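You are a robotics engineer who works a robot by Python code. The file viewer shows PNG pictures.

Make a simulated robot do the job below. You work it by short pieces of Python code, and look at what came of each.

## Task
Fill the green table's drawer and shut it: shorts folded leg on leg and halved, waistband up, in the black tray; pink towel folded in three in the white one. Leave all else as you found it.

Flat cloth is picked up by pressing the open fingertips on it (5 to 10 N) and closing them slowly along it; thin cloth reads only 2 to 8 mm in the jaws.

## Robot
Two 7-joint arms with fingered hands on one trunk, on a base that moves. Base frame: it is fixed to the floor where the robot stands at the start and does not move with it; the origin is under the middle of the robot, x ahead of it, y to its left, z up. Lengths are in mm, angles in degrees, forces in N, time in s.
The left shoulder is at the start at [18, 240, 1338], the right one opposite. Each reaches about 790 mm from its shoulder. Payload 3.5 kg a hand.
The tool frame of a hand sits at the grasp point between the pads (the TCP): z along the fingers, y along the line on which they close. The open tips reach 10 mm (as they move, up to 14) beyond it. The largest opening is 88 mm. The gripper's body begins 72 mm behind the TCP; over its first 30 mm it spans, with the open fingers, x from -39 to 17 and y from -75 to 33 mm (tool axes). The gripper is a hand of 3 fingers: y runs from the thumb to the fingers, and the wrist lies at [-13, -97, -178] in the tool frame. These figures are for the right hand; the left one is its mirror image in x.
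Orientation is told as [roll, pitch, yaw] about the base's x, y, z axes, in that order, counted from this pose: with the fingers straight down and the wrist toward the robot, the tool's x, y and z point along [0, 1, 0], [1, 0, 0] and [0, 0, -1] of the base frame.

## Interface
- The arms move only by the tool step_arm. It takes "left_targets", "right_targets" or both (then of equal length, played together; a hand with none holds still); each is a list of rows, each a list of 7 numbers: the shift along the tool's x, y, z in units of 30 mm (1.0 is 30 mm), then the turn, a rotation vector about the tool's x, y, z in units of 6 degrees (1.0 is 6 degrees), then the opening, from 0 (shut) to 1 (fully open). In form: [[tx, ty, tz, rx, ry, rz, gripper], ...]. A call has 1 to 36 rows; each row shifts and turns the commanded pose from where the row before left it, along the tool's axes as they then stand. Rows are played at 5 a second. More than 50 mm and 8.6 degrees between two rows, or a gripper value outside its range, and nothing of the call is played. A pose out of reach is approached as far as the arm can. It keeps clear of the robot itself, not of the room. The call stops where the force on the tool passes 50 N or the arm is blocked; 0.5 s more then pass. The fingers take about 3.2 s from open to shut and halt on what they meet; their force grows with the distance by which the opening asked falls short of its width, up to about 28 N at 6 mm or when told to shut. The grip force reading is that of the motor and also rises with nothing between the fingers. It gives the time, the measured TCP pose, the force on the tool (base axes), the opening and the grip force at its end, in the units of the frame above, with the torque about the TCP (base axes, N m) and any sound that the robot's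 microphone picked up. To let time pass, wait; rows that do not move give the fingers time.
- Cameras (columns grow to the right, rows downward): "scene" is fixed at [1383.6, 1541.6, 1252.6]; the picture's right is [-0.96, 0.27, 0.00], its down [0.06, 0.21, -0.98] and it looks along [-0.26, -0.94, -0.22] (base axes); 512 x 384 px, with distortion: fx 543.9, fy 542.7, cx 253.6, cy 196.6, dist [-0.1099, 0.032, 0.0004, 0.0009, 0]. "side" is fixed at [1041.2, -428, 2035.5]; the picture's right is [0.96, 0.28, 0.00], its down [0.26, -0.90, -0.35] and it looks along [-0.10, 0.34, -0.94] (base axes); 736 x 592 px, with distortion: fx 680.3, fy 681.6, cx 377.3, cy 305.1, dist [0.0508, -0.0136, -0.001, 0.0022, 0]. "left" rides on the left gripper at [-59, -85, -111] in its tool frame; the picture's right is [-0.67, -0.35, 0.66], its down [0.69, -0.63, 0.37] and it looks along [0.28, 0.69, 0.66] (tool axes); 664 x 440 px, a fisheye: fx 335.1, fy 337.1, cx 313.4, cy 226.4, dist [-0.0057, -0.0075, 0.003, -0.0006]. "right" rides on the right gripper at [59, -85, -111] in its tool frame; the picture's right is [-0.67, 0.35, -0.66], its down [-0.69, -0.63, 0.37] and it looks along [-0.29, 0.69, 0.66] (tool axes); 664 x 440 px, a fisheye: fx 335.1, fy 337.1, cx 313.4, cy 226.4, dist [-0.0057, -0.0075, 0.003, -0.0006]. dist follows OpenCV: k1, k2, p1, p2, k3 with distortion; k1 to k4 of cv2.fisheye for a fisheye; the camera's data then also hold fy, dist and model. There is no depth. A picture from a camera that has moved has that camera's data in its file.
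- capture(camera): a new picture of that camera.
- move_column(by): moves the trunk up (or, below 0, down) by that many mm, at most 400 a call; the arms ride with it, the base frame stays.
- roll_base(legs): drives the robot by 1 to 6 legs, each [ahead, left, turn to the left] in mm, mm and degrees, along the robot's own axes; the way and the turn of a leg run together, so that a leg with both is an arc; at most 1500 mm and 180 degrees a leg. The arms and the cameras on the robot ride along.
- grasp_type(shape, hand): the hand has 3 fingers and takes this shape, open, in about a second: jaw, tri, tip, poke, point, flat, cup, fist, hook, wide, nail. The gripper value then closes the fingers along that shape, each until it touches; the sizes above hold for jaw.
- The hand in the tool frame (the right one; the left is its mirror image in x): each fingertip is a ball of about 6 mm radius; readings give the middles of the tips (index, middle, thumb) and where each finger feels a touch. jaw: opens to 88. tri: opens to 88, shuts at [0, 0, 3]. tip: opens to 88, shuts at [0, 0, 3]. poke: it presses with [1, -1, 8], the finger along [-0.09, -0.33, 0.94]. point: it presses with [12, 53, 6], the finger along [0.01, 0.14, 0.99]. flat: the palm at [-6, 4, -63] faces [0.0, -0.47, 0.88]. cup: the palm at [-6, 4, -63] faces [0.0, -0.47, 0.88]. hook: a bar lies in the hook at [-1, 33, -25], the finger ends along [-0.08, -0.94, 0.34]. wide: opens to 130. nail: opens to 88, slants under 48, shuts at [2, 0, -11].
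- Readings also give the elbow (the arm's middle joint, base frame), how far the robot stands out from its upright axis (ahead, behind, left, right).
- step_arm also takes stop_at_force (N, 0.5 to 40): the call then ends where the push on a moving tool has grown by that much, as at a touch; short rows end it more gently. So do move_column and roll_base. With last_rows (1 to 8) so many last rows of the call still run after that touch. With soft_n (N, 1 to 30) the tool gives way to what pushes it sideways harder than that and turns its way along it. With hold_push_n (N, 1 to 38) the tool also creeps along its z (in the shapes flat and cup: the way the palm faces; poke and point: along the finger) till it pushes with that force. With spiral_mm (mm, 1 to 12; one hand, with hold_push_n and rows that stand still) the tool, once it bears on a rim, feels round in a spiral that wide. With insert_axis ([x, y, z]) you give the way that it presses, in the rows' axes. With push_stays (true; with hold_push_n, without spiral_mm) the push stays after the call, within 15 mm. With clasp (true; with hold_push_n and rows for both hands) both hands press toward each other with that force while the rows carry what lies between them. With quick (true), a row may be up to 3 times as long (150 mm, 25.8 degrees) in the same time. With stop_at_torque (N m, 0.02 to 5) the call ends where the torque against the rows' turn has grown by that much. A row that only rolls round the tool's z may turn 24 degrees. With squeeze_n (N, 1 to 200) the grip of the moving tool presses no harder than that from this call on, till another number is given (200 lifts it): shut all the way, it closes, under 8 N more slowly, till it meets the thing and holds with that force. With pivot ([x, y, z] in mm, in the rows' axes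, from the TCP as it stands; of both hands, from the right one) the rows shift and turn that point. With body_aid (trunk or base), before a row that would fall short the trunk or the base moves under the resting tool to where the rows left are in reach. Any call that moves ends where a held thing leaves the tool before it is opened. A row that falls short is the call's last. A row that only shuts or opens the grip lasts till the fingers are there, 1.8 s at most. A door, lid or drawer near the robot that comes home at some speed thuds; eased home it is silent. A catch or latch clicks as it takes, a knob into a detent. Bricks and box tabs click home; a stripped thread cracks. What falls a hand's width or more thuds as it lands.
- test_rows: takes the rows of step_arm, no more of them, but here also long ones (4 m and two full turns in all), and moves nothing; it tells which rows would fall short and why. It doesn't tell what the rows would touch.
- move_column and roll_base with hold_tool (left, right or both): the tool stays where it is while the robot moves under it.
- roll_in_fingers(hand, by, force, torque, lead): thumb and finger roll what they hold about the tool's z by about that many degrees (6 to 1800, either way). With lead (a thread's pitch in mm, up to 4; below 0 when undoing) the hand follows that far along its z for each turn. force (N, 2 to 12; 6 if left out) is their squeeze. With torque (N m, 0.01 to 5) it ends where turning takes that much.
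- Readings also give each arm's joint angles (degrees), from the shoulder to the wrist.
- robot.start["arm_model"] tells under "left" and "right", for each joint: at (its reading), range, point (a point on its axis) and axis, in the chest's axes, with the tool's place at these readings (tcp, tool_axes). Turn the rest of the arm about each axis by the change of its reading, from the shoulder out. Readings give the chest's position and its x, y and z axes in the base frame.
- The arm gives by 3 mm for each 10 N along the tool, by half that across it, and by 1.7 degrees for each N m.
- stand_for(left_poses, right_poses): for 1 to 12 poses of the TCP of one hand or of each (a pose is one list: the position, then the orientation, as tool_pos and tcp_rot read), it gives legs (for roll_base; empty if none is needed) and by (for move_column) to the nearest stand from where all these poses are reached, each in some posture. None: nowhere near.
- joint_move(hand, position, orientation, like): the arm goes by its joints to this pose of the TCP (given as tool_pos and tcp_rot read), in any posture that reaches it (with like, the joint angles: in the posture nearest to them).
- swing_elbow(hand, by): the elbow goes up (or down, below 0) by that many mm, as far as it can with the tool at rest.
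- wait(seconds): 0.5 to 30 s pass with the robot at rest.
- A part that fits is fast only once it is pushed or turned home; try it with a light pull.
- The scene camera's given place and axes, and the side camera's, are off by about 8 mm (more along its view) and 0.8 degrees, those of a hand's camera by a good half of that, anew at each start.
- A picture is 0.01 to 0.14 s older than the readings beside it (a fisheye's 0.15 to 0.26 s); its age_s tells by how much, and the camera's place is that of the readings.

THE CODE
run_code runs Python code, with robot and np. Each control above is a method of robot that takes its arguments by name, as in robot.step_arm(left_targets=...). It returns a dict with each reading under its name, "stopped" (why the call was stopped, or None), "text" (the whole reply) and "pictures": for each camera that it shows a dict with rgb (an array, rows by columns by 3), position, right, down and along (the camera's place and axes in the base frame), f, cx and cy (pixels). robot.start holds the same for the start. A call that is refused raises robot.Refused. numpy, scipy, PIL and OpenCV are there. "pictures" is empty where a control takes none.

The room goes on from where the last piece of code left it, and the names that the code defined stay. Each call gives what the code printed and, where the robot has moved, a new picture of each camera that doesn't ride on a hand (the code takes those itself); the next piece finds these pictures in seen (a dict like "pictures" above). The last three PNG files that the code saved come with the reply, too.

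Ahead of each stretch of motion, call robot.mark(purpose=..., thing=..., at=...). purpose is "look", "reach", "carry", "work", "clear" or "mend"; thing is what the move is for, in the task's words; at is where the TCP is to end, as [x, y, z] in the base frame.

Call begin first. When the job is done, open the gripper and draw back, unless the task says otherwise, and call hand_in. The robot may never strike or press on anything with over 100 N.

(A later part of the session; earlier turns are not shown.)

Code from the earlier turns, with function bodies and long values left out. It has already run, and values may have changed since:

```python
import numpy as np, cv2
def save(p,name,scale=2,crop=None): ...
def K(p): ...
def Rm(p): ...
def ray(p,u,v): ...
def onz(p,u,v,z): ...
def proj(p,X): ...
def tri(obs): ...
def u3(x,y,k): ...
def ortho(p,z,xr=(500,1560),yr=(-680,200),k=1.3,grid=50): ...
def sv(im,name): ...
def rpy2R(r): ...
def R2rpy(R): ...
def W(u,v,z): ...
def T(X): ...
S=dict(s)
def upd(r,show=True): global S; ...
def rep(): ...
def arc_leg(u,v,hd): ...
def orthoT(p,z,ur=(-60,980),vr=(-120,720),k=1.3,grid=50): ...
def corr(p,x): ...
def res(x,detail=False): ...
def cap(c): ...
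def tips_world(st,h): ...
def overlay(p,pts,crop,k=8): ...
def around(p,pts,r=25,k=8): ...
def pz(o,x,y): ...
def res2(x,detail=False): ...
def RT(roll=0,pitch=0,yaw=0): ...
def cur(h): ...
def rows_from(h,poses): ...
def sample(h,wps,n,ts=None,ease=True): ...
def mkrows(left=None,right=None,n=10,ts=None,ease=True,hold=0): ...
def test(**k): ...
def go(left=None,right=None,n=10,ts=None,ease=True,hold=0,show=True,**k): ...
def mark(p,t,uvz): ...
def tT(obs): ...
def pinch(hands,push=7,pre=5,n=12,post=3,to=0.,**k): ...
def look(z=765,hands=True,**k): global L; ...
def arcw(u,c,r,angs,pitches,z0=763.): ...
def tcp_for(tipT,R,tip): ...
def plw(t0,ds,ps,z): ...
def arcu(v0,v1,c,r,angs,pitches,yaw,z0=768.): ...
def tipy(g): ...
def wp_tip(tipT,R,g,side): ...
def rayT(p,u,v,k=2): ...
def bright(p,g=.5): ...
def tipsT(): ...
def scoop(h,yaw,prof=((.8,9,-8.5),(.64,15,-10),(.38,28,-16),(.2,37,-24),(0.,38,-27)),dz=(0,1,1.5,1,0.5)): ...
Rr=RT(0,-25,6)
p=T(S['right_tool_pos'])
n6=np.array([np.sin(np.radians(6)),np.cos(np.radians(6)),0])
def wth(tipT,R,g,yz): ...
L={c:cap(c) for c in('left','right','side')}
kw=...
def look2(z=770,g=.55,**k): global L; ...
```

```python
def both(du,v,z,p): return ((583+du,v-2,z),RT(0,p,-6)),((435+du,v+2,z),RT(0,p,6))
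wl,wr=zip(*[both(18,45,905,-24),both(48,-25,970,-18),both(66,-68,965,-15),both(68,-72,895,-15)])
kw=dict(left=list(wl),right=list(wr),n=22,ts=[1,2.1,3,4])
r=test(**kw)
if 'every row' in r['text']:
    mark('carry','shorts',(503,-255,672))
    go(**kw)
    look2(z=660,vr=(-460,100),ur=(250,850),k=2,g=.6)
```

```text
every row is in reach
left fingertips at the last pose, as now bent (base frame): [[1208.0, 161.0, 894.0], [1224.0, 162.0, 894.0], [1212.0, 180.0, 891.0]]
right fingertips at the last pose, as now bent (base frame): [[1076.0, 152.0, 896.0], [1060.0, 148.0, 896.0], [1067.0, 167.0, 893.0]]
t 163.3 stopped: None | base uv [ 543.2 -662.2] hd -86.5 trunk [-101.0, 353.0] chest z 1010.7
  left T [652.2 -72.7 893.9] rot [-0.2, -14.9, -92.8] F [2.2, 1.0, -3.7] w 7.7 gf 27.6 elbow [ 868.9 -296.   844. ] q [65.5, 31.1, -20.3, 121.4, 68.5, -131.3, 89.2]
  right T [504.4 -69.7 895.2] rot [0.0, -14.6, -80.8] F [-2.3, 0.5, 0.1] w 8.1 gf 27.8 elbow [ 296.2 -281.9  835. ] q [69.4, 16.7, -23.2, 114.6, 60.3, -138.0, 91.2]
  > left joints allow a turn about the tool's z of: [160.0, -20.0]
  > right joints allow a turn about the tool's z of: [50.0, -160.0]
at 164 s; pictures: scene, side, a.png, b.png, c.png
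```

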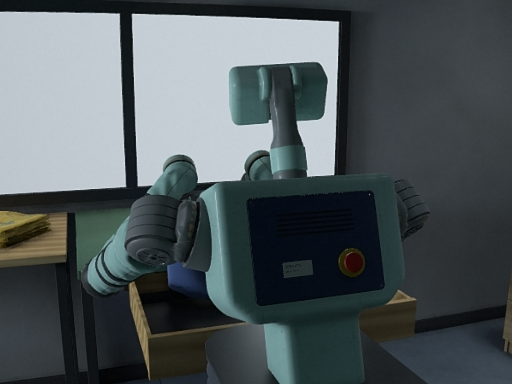

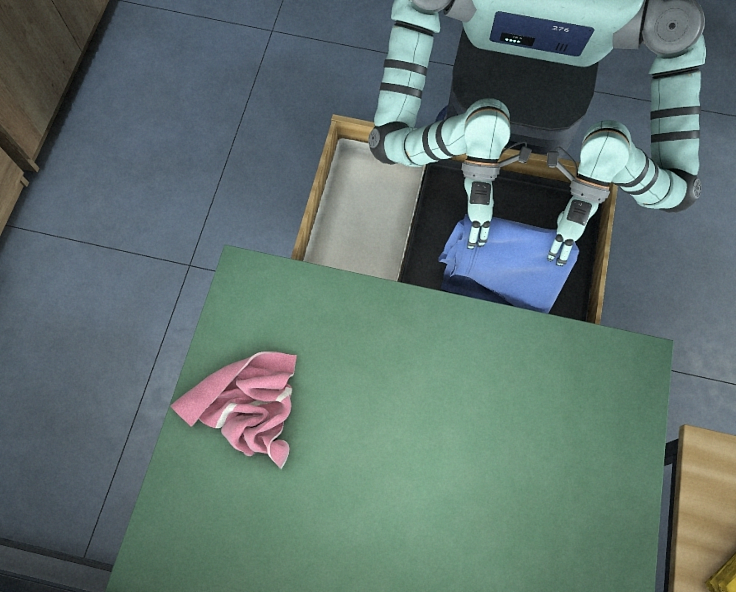

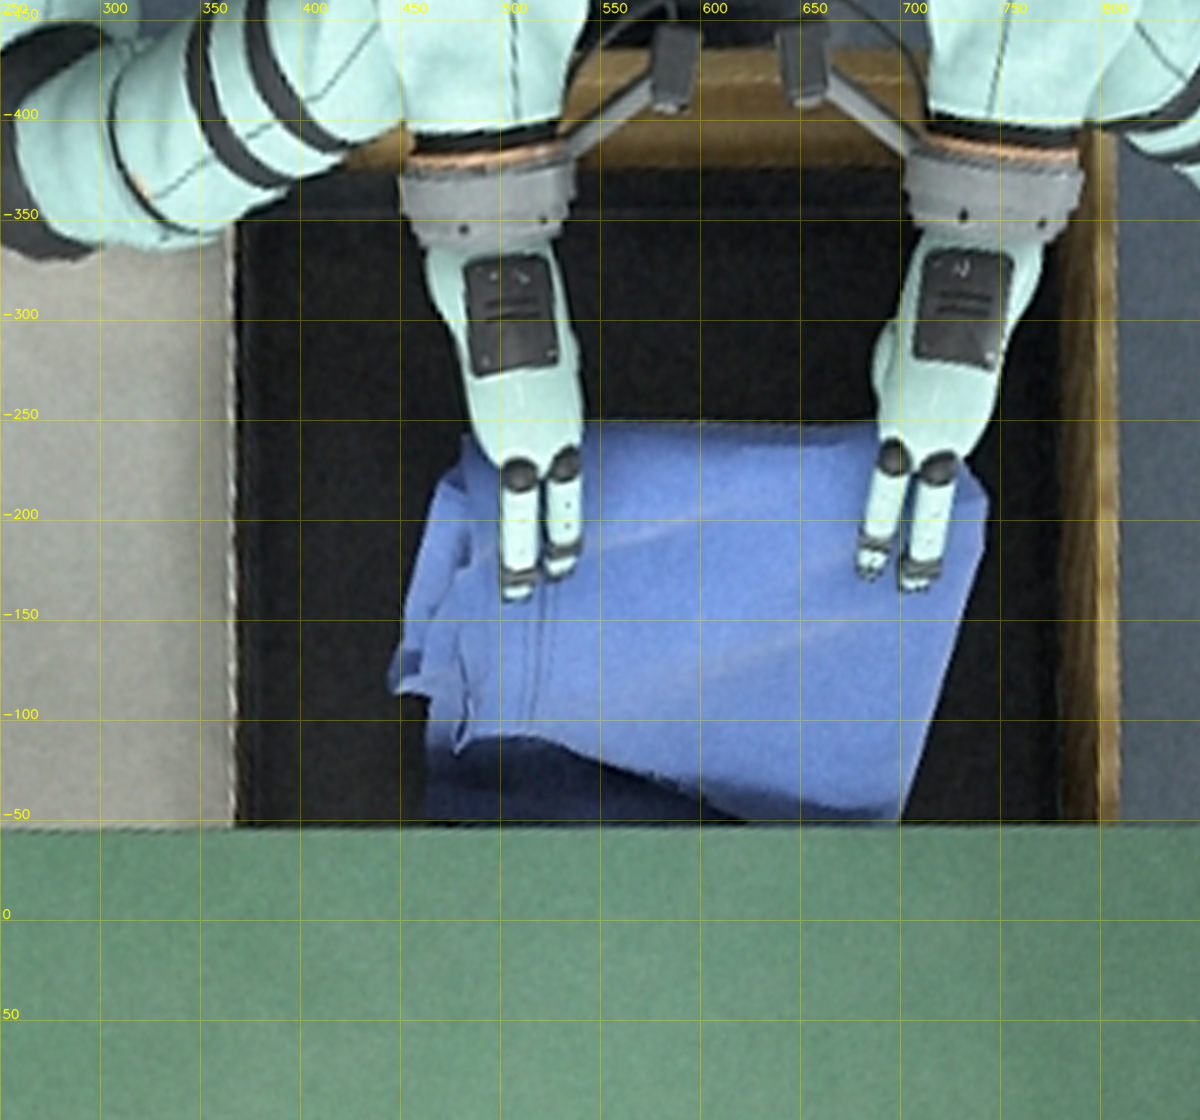

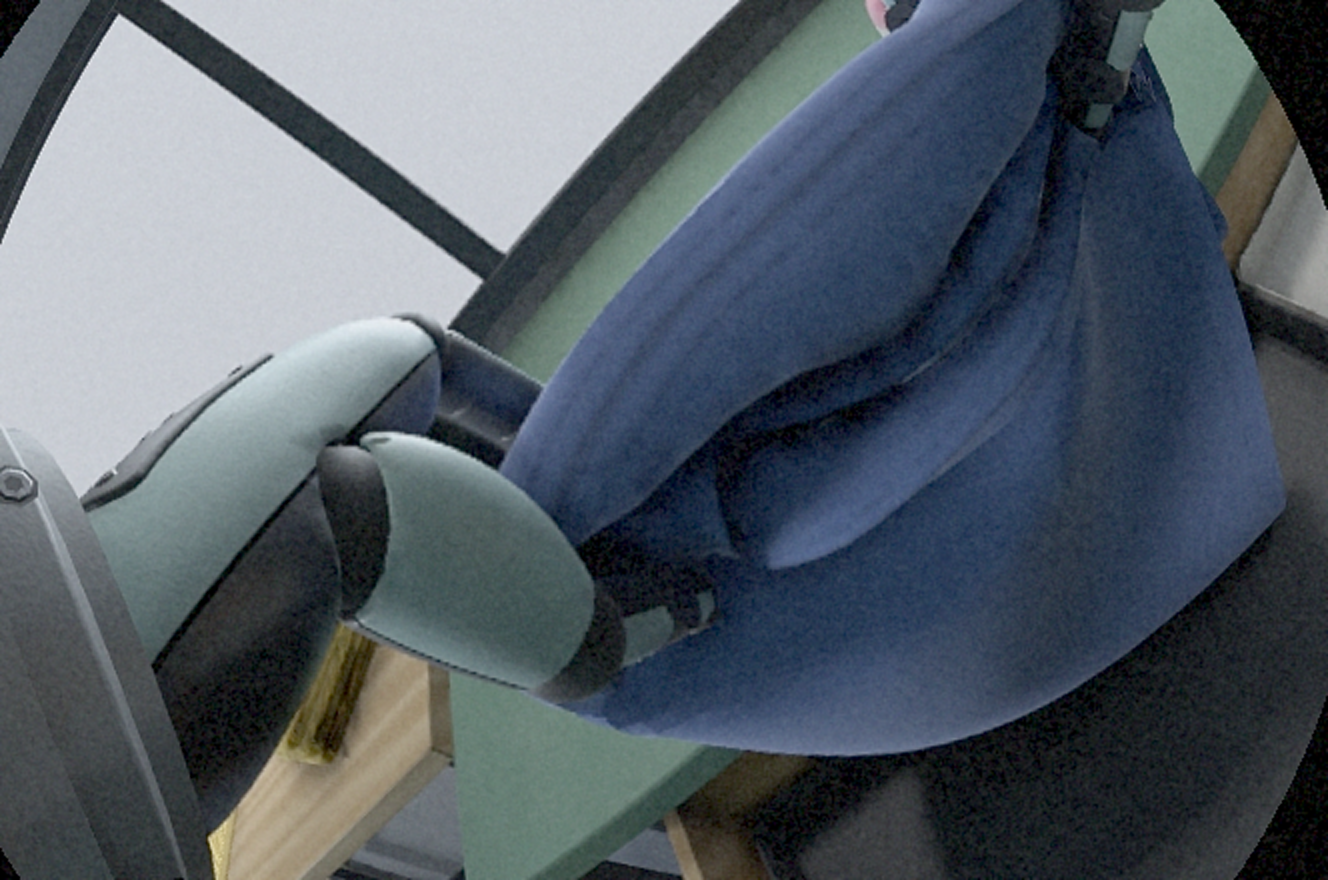

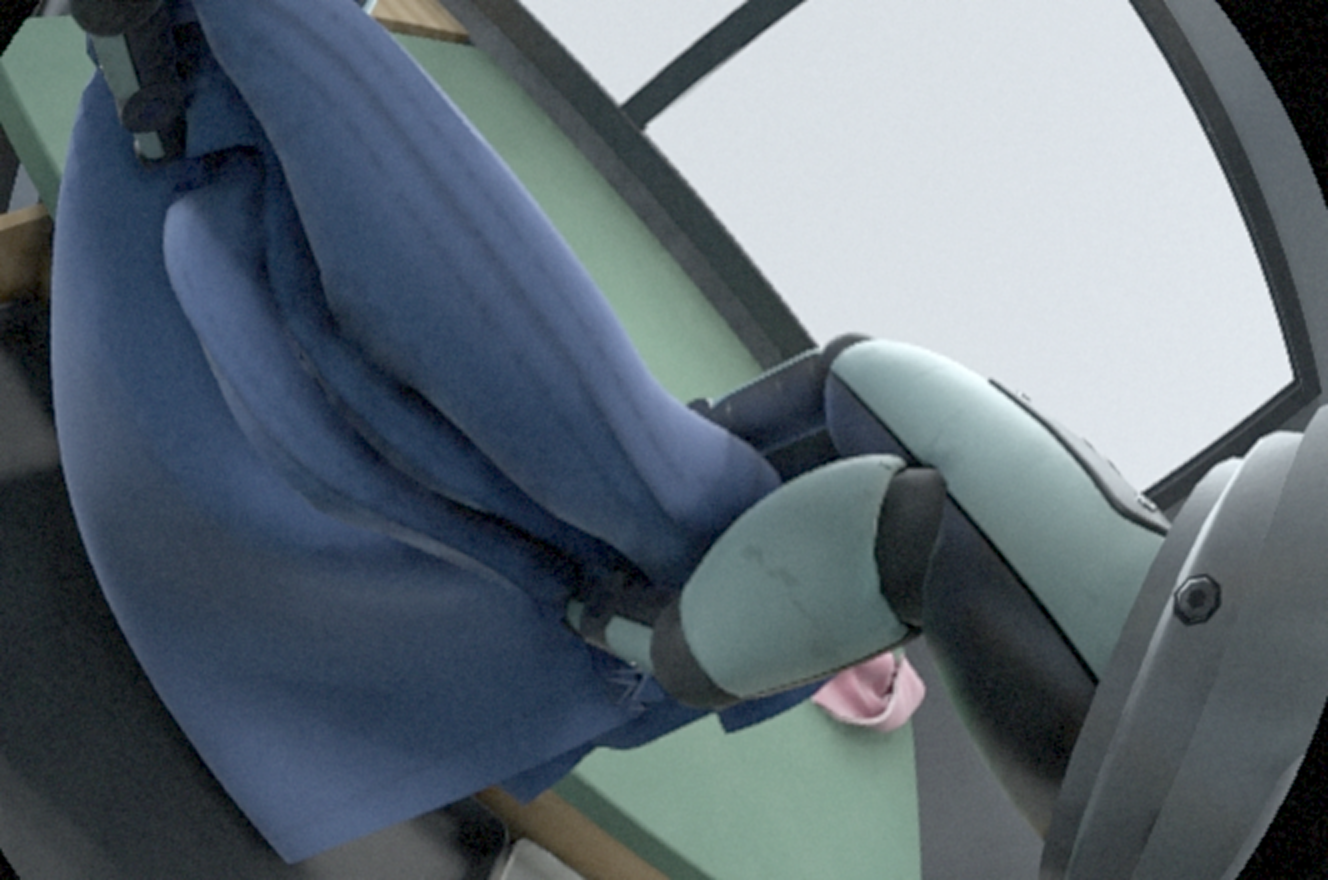

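```python
print(tT([(L['left'],1286,506,2),(L['right'],290,863,2)]))
print(tT([(L['left'],1226,236,2),(L['right'],528,803,2)]))
save(bright(L['scene'],.6),'a.png',5,crop=(110,180,300,380))
```

```text
(array([464.3, -93.9, 656. ]), [0.5, 0.5])
(array([435.4, -54.5, 784.8]), [0.1, 0.1])
at 164 s; pictures: a.png
```

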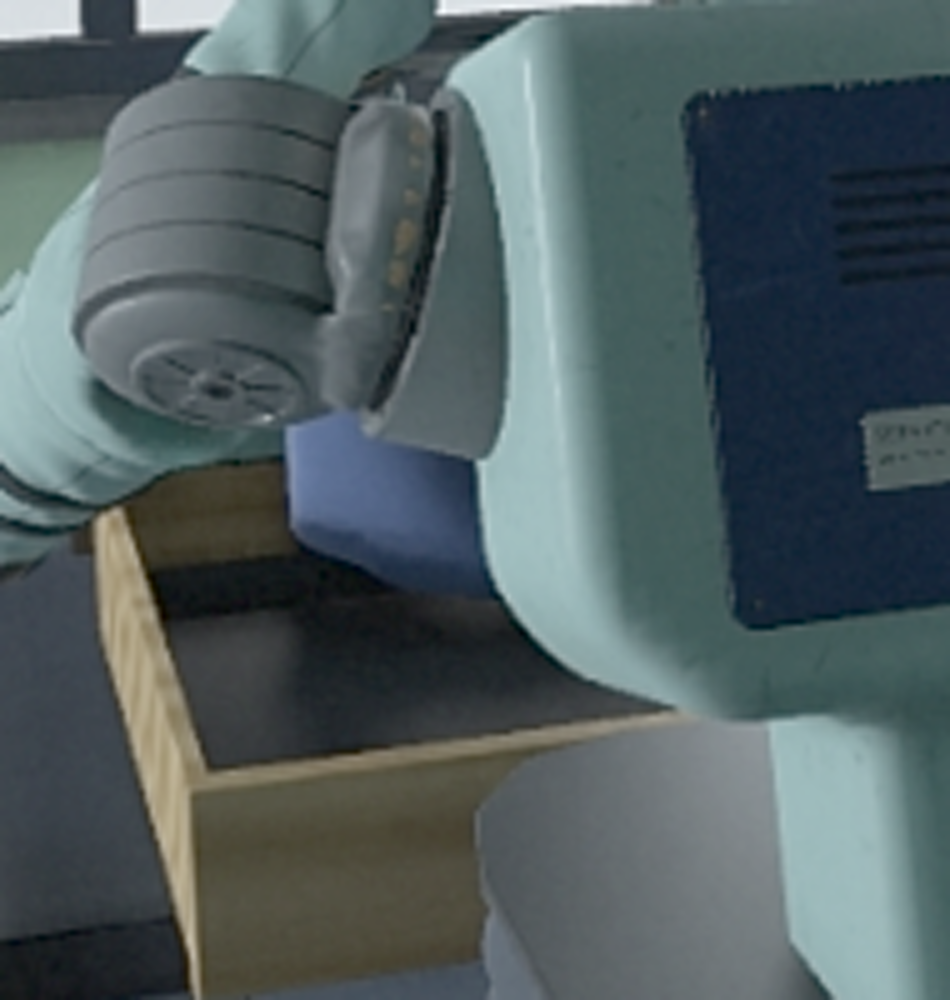

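```python
wl,wr=zip(*[both(68,-28,897,-15),both(68,-30,880,-15),both(68,-75,858,-15),both(68,-150,795,-15)])
kw=dict(left=list(wl),right=list(wr),n=16,ts=[1,1.5,2.2,3.5])
r=test(**kw)
if 'every row' in r['text']:
    go(**kw)
    look2(z=660,vr=(-460,100),ur=(250,850),k=2,g=.6)
```

```text
every row is in reach
left fingertips at the last pose, as now bent (base frame): [[1203.0, 241.0, 795.0], [1219.0, 242.0, 795.0], [1205.0, 259.0, 792.0]]
right fingertips at the last pose, as now bent (base frame): [[1070.0, 230.0, 795.0], [1054.0, 226.0, 795.0], [1062.0, 245.0, 793.0]]
t 168.4 stopped: stopped in row 16 (right hand): the arm was blocked (forearm on something outside); the commanded pose is now the measured one | base uv [ 543.1 -662.4] hd -86.5 trunk [-102.0, 352.0] chest z 1011.6
  left T [ 650.9 -139.6  811. ] rot [-0.3, -14.9, -92.9] F [1.0, 0.6, -2.3] w 7.7 gf 28.4 elbow [ 887.6 -363.   783. ] q [48.8, 30.9, -27.6, 134.2, 54.0, -126.1, 90.0]
  right T [ 503.7 -135.1  816.3] rot [0.0, -15.7, -80.7] F [-2.7, 1.1, -2.6] w 8.1 gf 27.9 elbow [ 255.9 -331.2  786. ] q [56.2, 21.4, -35.9, 127.5, 50.3, -133.1, 97.8]
  > left joints allow a turn about the tool's z of: [320.0, -50.0]
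  > right joints allow a turn about the tool's z of: [50.0, -320.0]
  > the right forearm leant on something, up to 64 N
  > hardest press of base, trunk or arm so far: 64 N
  > stops so far: 1
  > stopped in row 16 (right hand): the arm was blocked (forearm on something outside); the commanded pose is now the measured one
at 169 s; hardest press of base, trunk or arm so far: 64 N; pictures: scene, side, a.png, b.png, c.png
```

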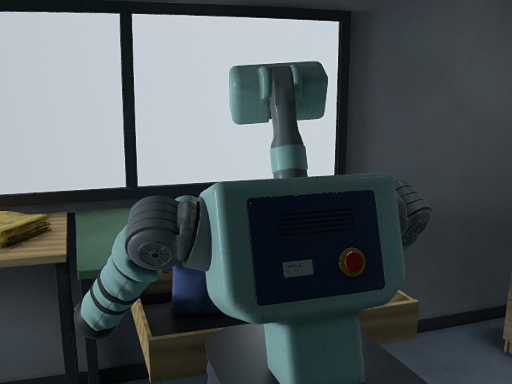

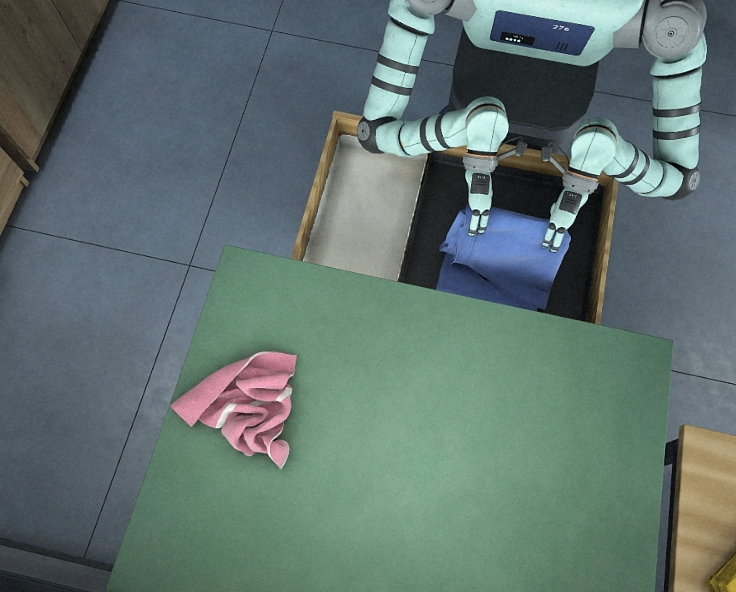

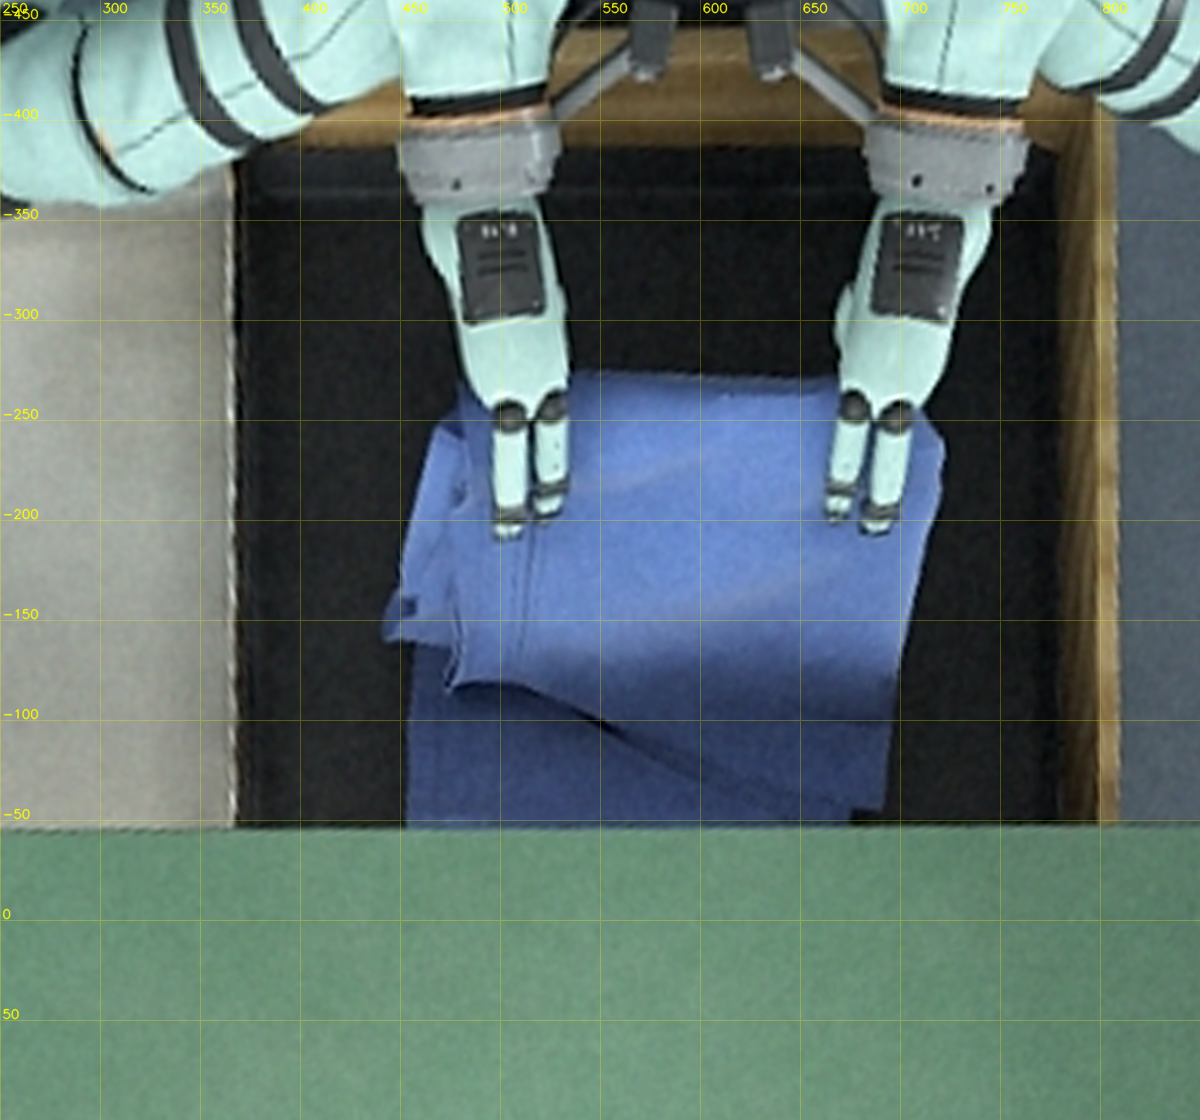

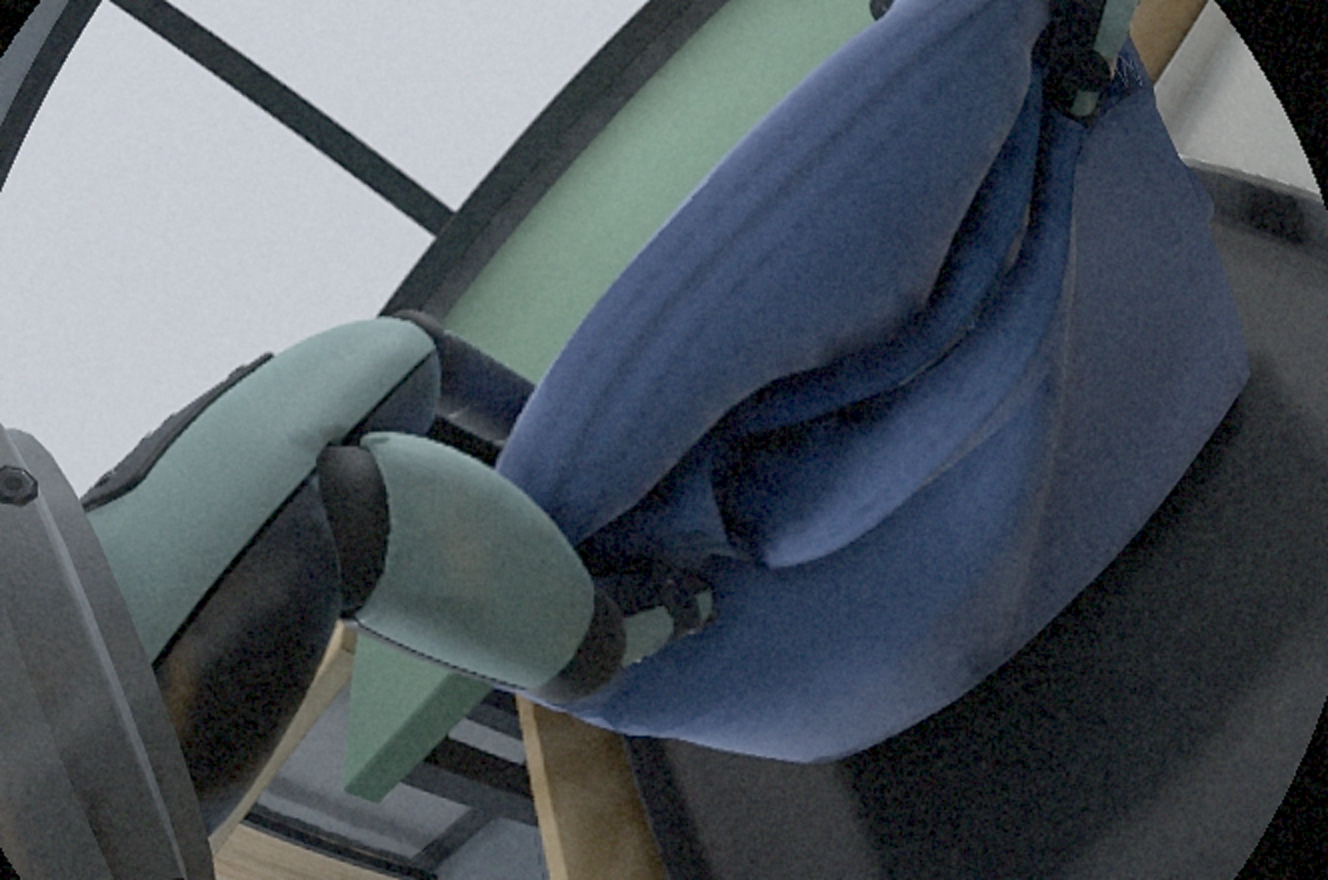

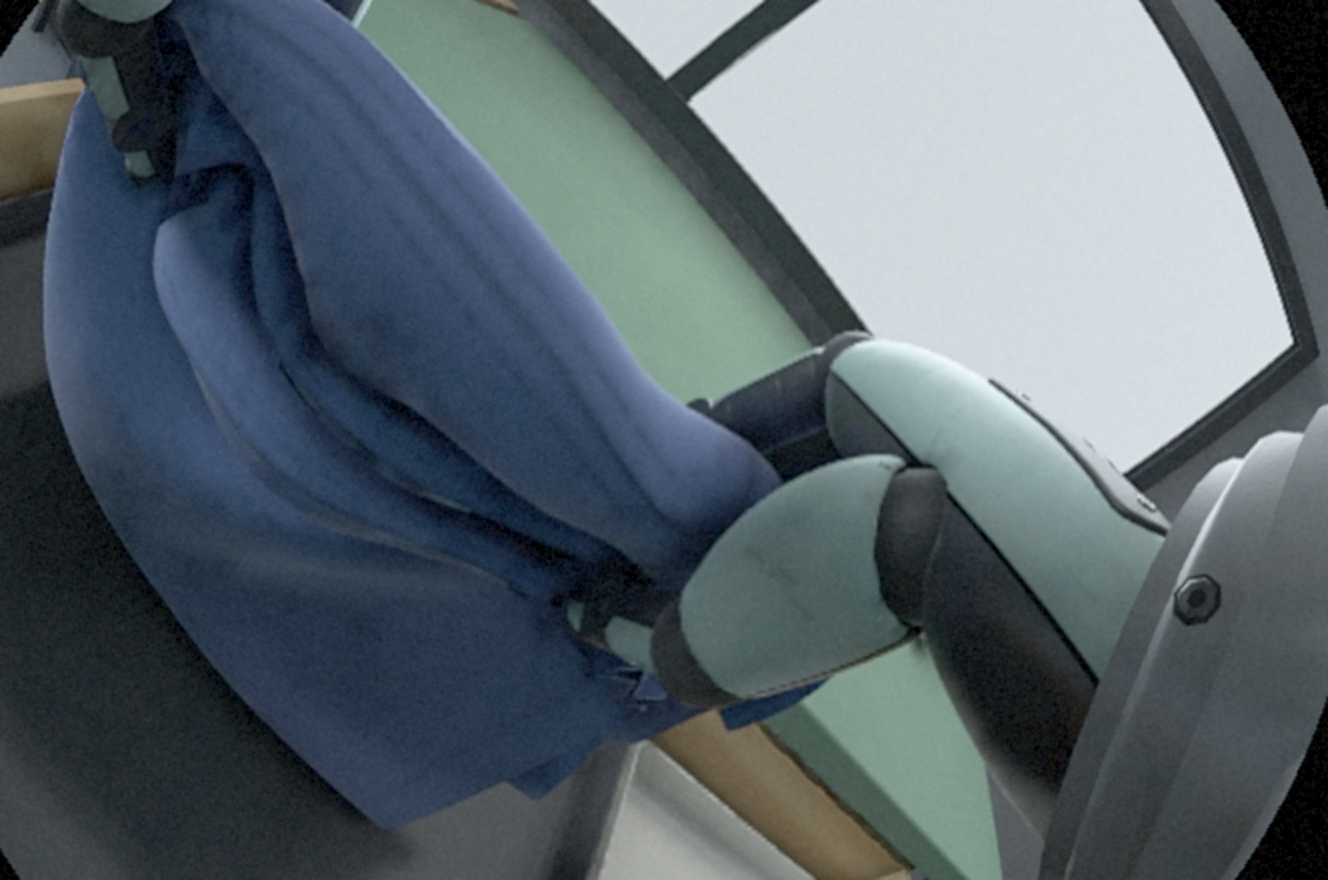

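```python
mark('mend','shorts',T(S['right_tool_pos']))
upd(robot.swing_elbow(hand='right',by=50))
upd(robot.move_column(by=130,hold_tool='both'))
look2(z=660,vr=(-460,100),ur=(100,850),k=1.8,g=.6)
```

```text
t 169.7 stopped: None | base uv [ 543.3 -662.2] hd -86.5 trunk [-102.0, 352.0] chest z 1012.3
  left T [ 650.3 -139.6  810.5] rot [-0.2, -14.9, -92.9] F [-0.2, 0.2, -1.6] w 7.7 gf 28.2 elbow [ 888.6 -363.   783. ] q [48.7, 30.9, -27.8, 134.1, 53.8, -125.8, 89.9]
  right T [ 503.4 -135.   816.5] rot [0.0, -15.7, -80.7] F [-2.4, 1.3, -1.1] w 8.1 gf 28.1 elbow [ 223.2 -302.   828. ] q [63.5, 30.7, -44.0, 127.8, 57.3, -131.0, 109.4]
  > hardest press of base, trunk or arm so far: 64 N
  > stops so far: 1
t 172.8 stopped: None | base uv [ 543.2 -662.2] hd -86.5 trunk [-232.0, 222.0] chest z 1155.5
  left T [ 650.9 -139.7  809.6] rot [-0.2, -14.8, -92.9] F [1.4, 0.9, -2.4] w 7.7 gf 28.3 elbow [ 915.1 -441.6  934. ] q [35.6, 34.5, -46.5, 108.9, 24.6, -81.1, 81.8]
  right T [ 503.5 -135.1  815.6] rot [0.1, -15.6, -80.7] F [-2.7, 1.1, -0.3] w 8.1 gf 27.9 elbow [ 203.9 -369.2  979. ] q [52.7, 32.2, -65.3, 103.7, 28.6, -88.4, 103.1]
  > hardest press of base, trunk or arm so far: 64 N
  > stops so far: 1
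at 174 s; hardest press of base, trunk or arm so far: 64 N; pictures: scene, side, a.png, b.png, c.png
```

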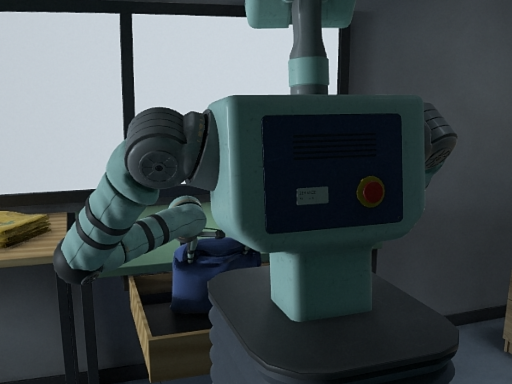

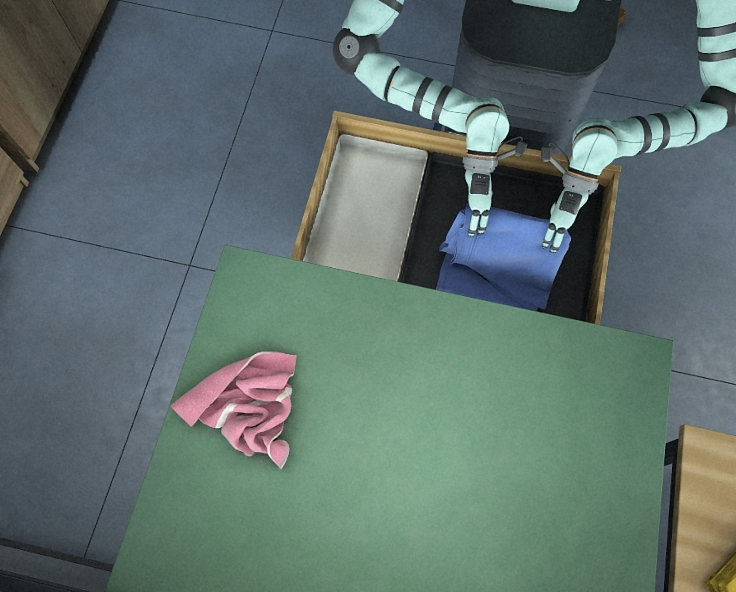

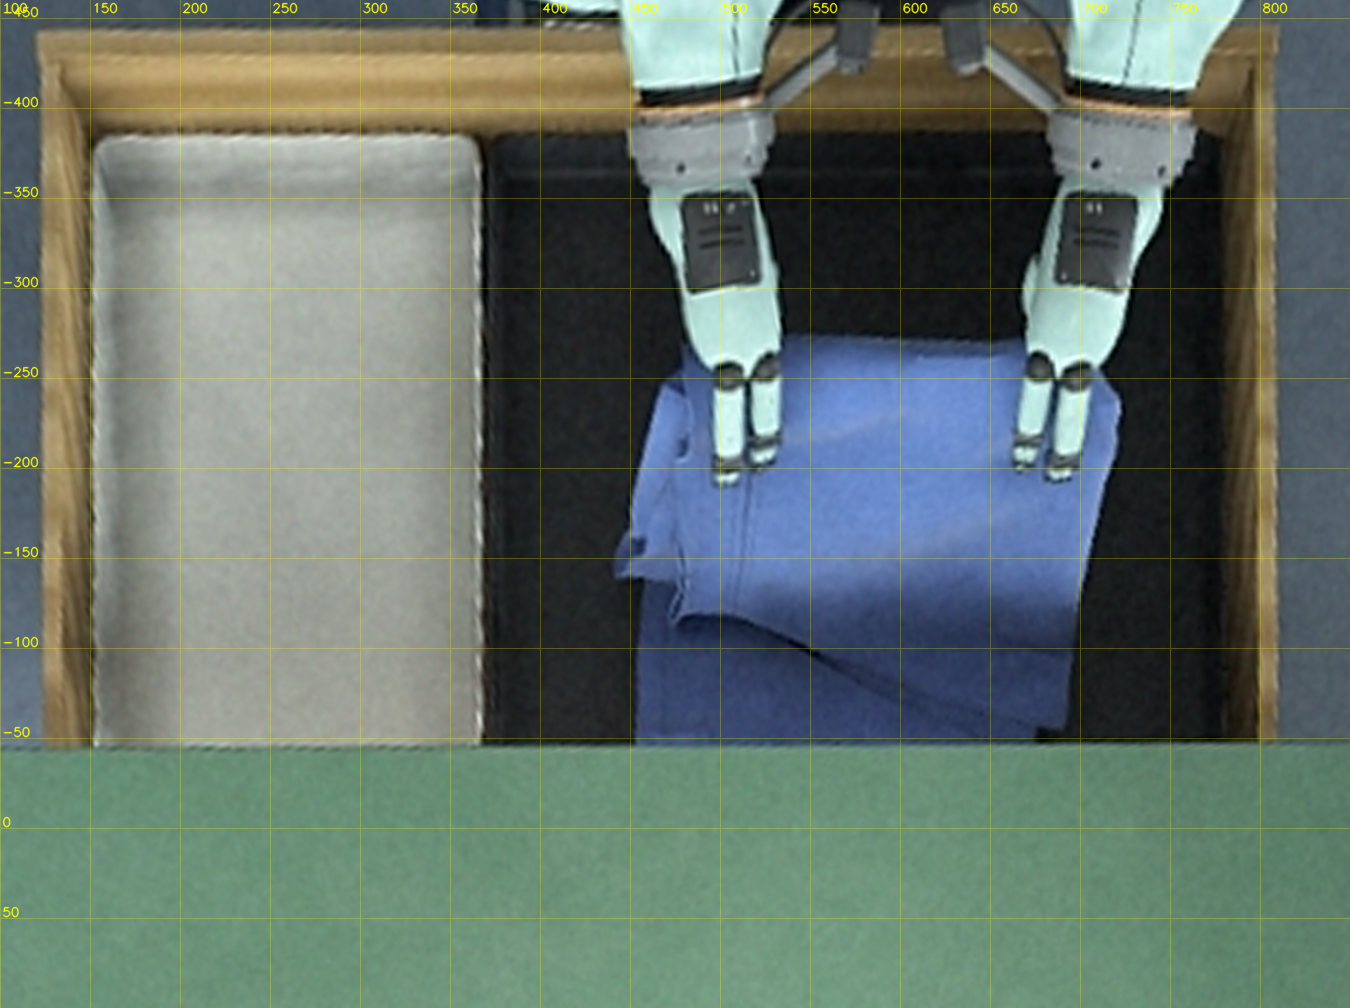

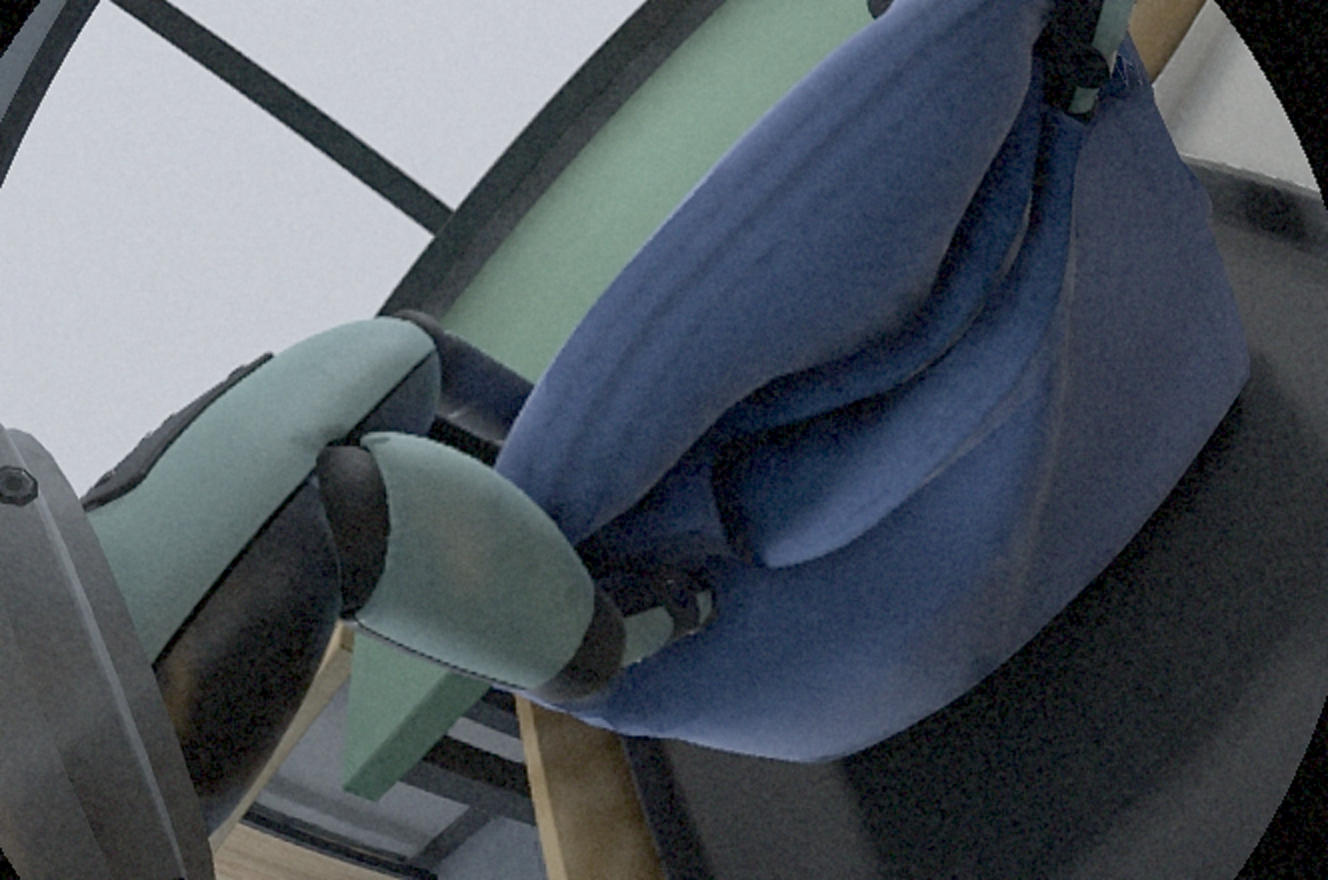

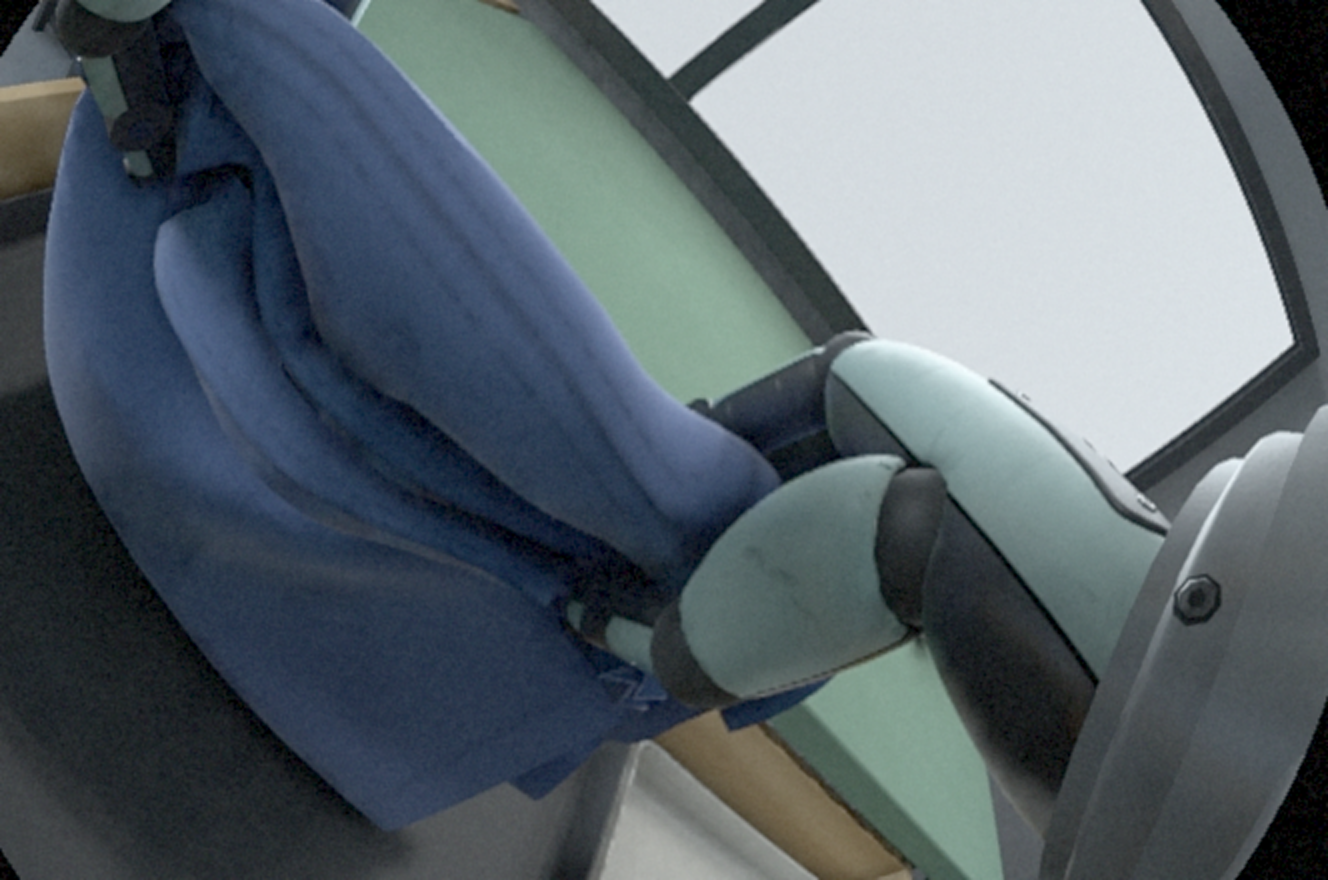

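```python
wl,wr=zip(*[both(68,-205,745,-15),both(68,-248,692,-14),both(68,-260,668,-13)])
kw=dict(left=list(wl),right=list(wr),n=14)
r=test(**kw)
if 'every row' in r['text']:
    mark('carry','shorts',wr[-1][0])
    go(**kw)
    look2(z=660,vr=(-460,100),ur=(100,850),k=1.8,g=.6)
```

```text
every row is in reach
left fingertips at the last pose, as now bent (base frame): [[1197.0, 349.0, 667.0], [1213.0, 350.0, 667.0], [1200.0, 367.0, 665.0]]
right fingertips at the last pose, as now bent (base frame): [[1064.0, 339.0, 668.0], [1048.0, 336.0, 668.0], [1056.0, 354.0, 666.0]]
t 176.9 stopped: None | base uv [ 543.2 -662.2] hd -86.5 trunk [-232.0, 222.0] chest z 1155.6
  left T [ 650.5 -261.2  668.6] rot [0.2, -13.4, -92.8] F [0.5, 0.6, 0.6] w 7.5 gf 28.1 elbow [ 916.5 -538.7  890. ] q [17.2, 32.3, -58.4, 104.4, -5.3, -68.8, 92.6]
  right T [ 503.1 -258.4  669. ] rot [0.3, -13.1, -80.8] F [-1.4, 0.7, 1.8] w 8.4 gf 27.7 elbow [ 207.2 -446.1  909. ] q [35.8, 27.4, -78.7, 98.6, 4.7, -83.9, 115.5]
  > left joints allow a turn about the tool's z of: [320.0, -70.0]
  > right joints allow a turn about the tool's z of: [60.0, -220.0]
  > hardest press of base, trunk or arm so far: 64 N
  > stops so far: 1
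at 177 s; hardest press of base, trunk or arm so far: 64 N; pictures: scene, side, a.png, b.png, c.png
```

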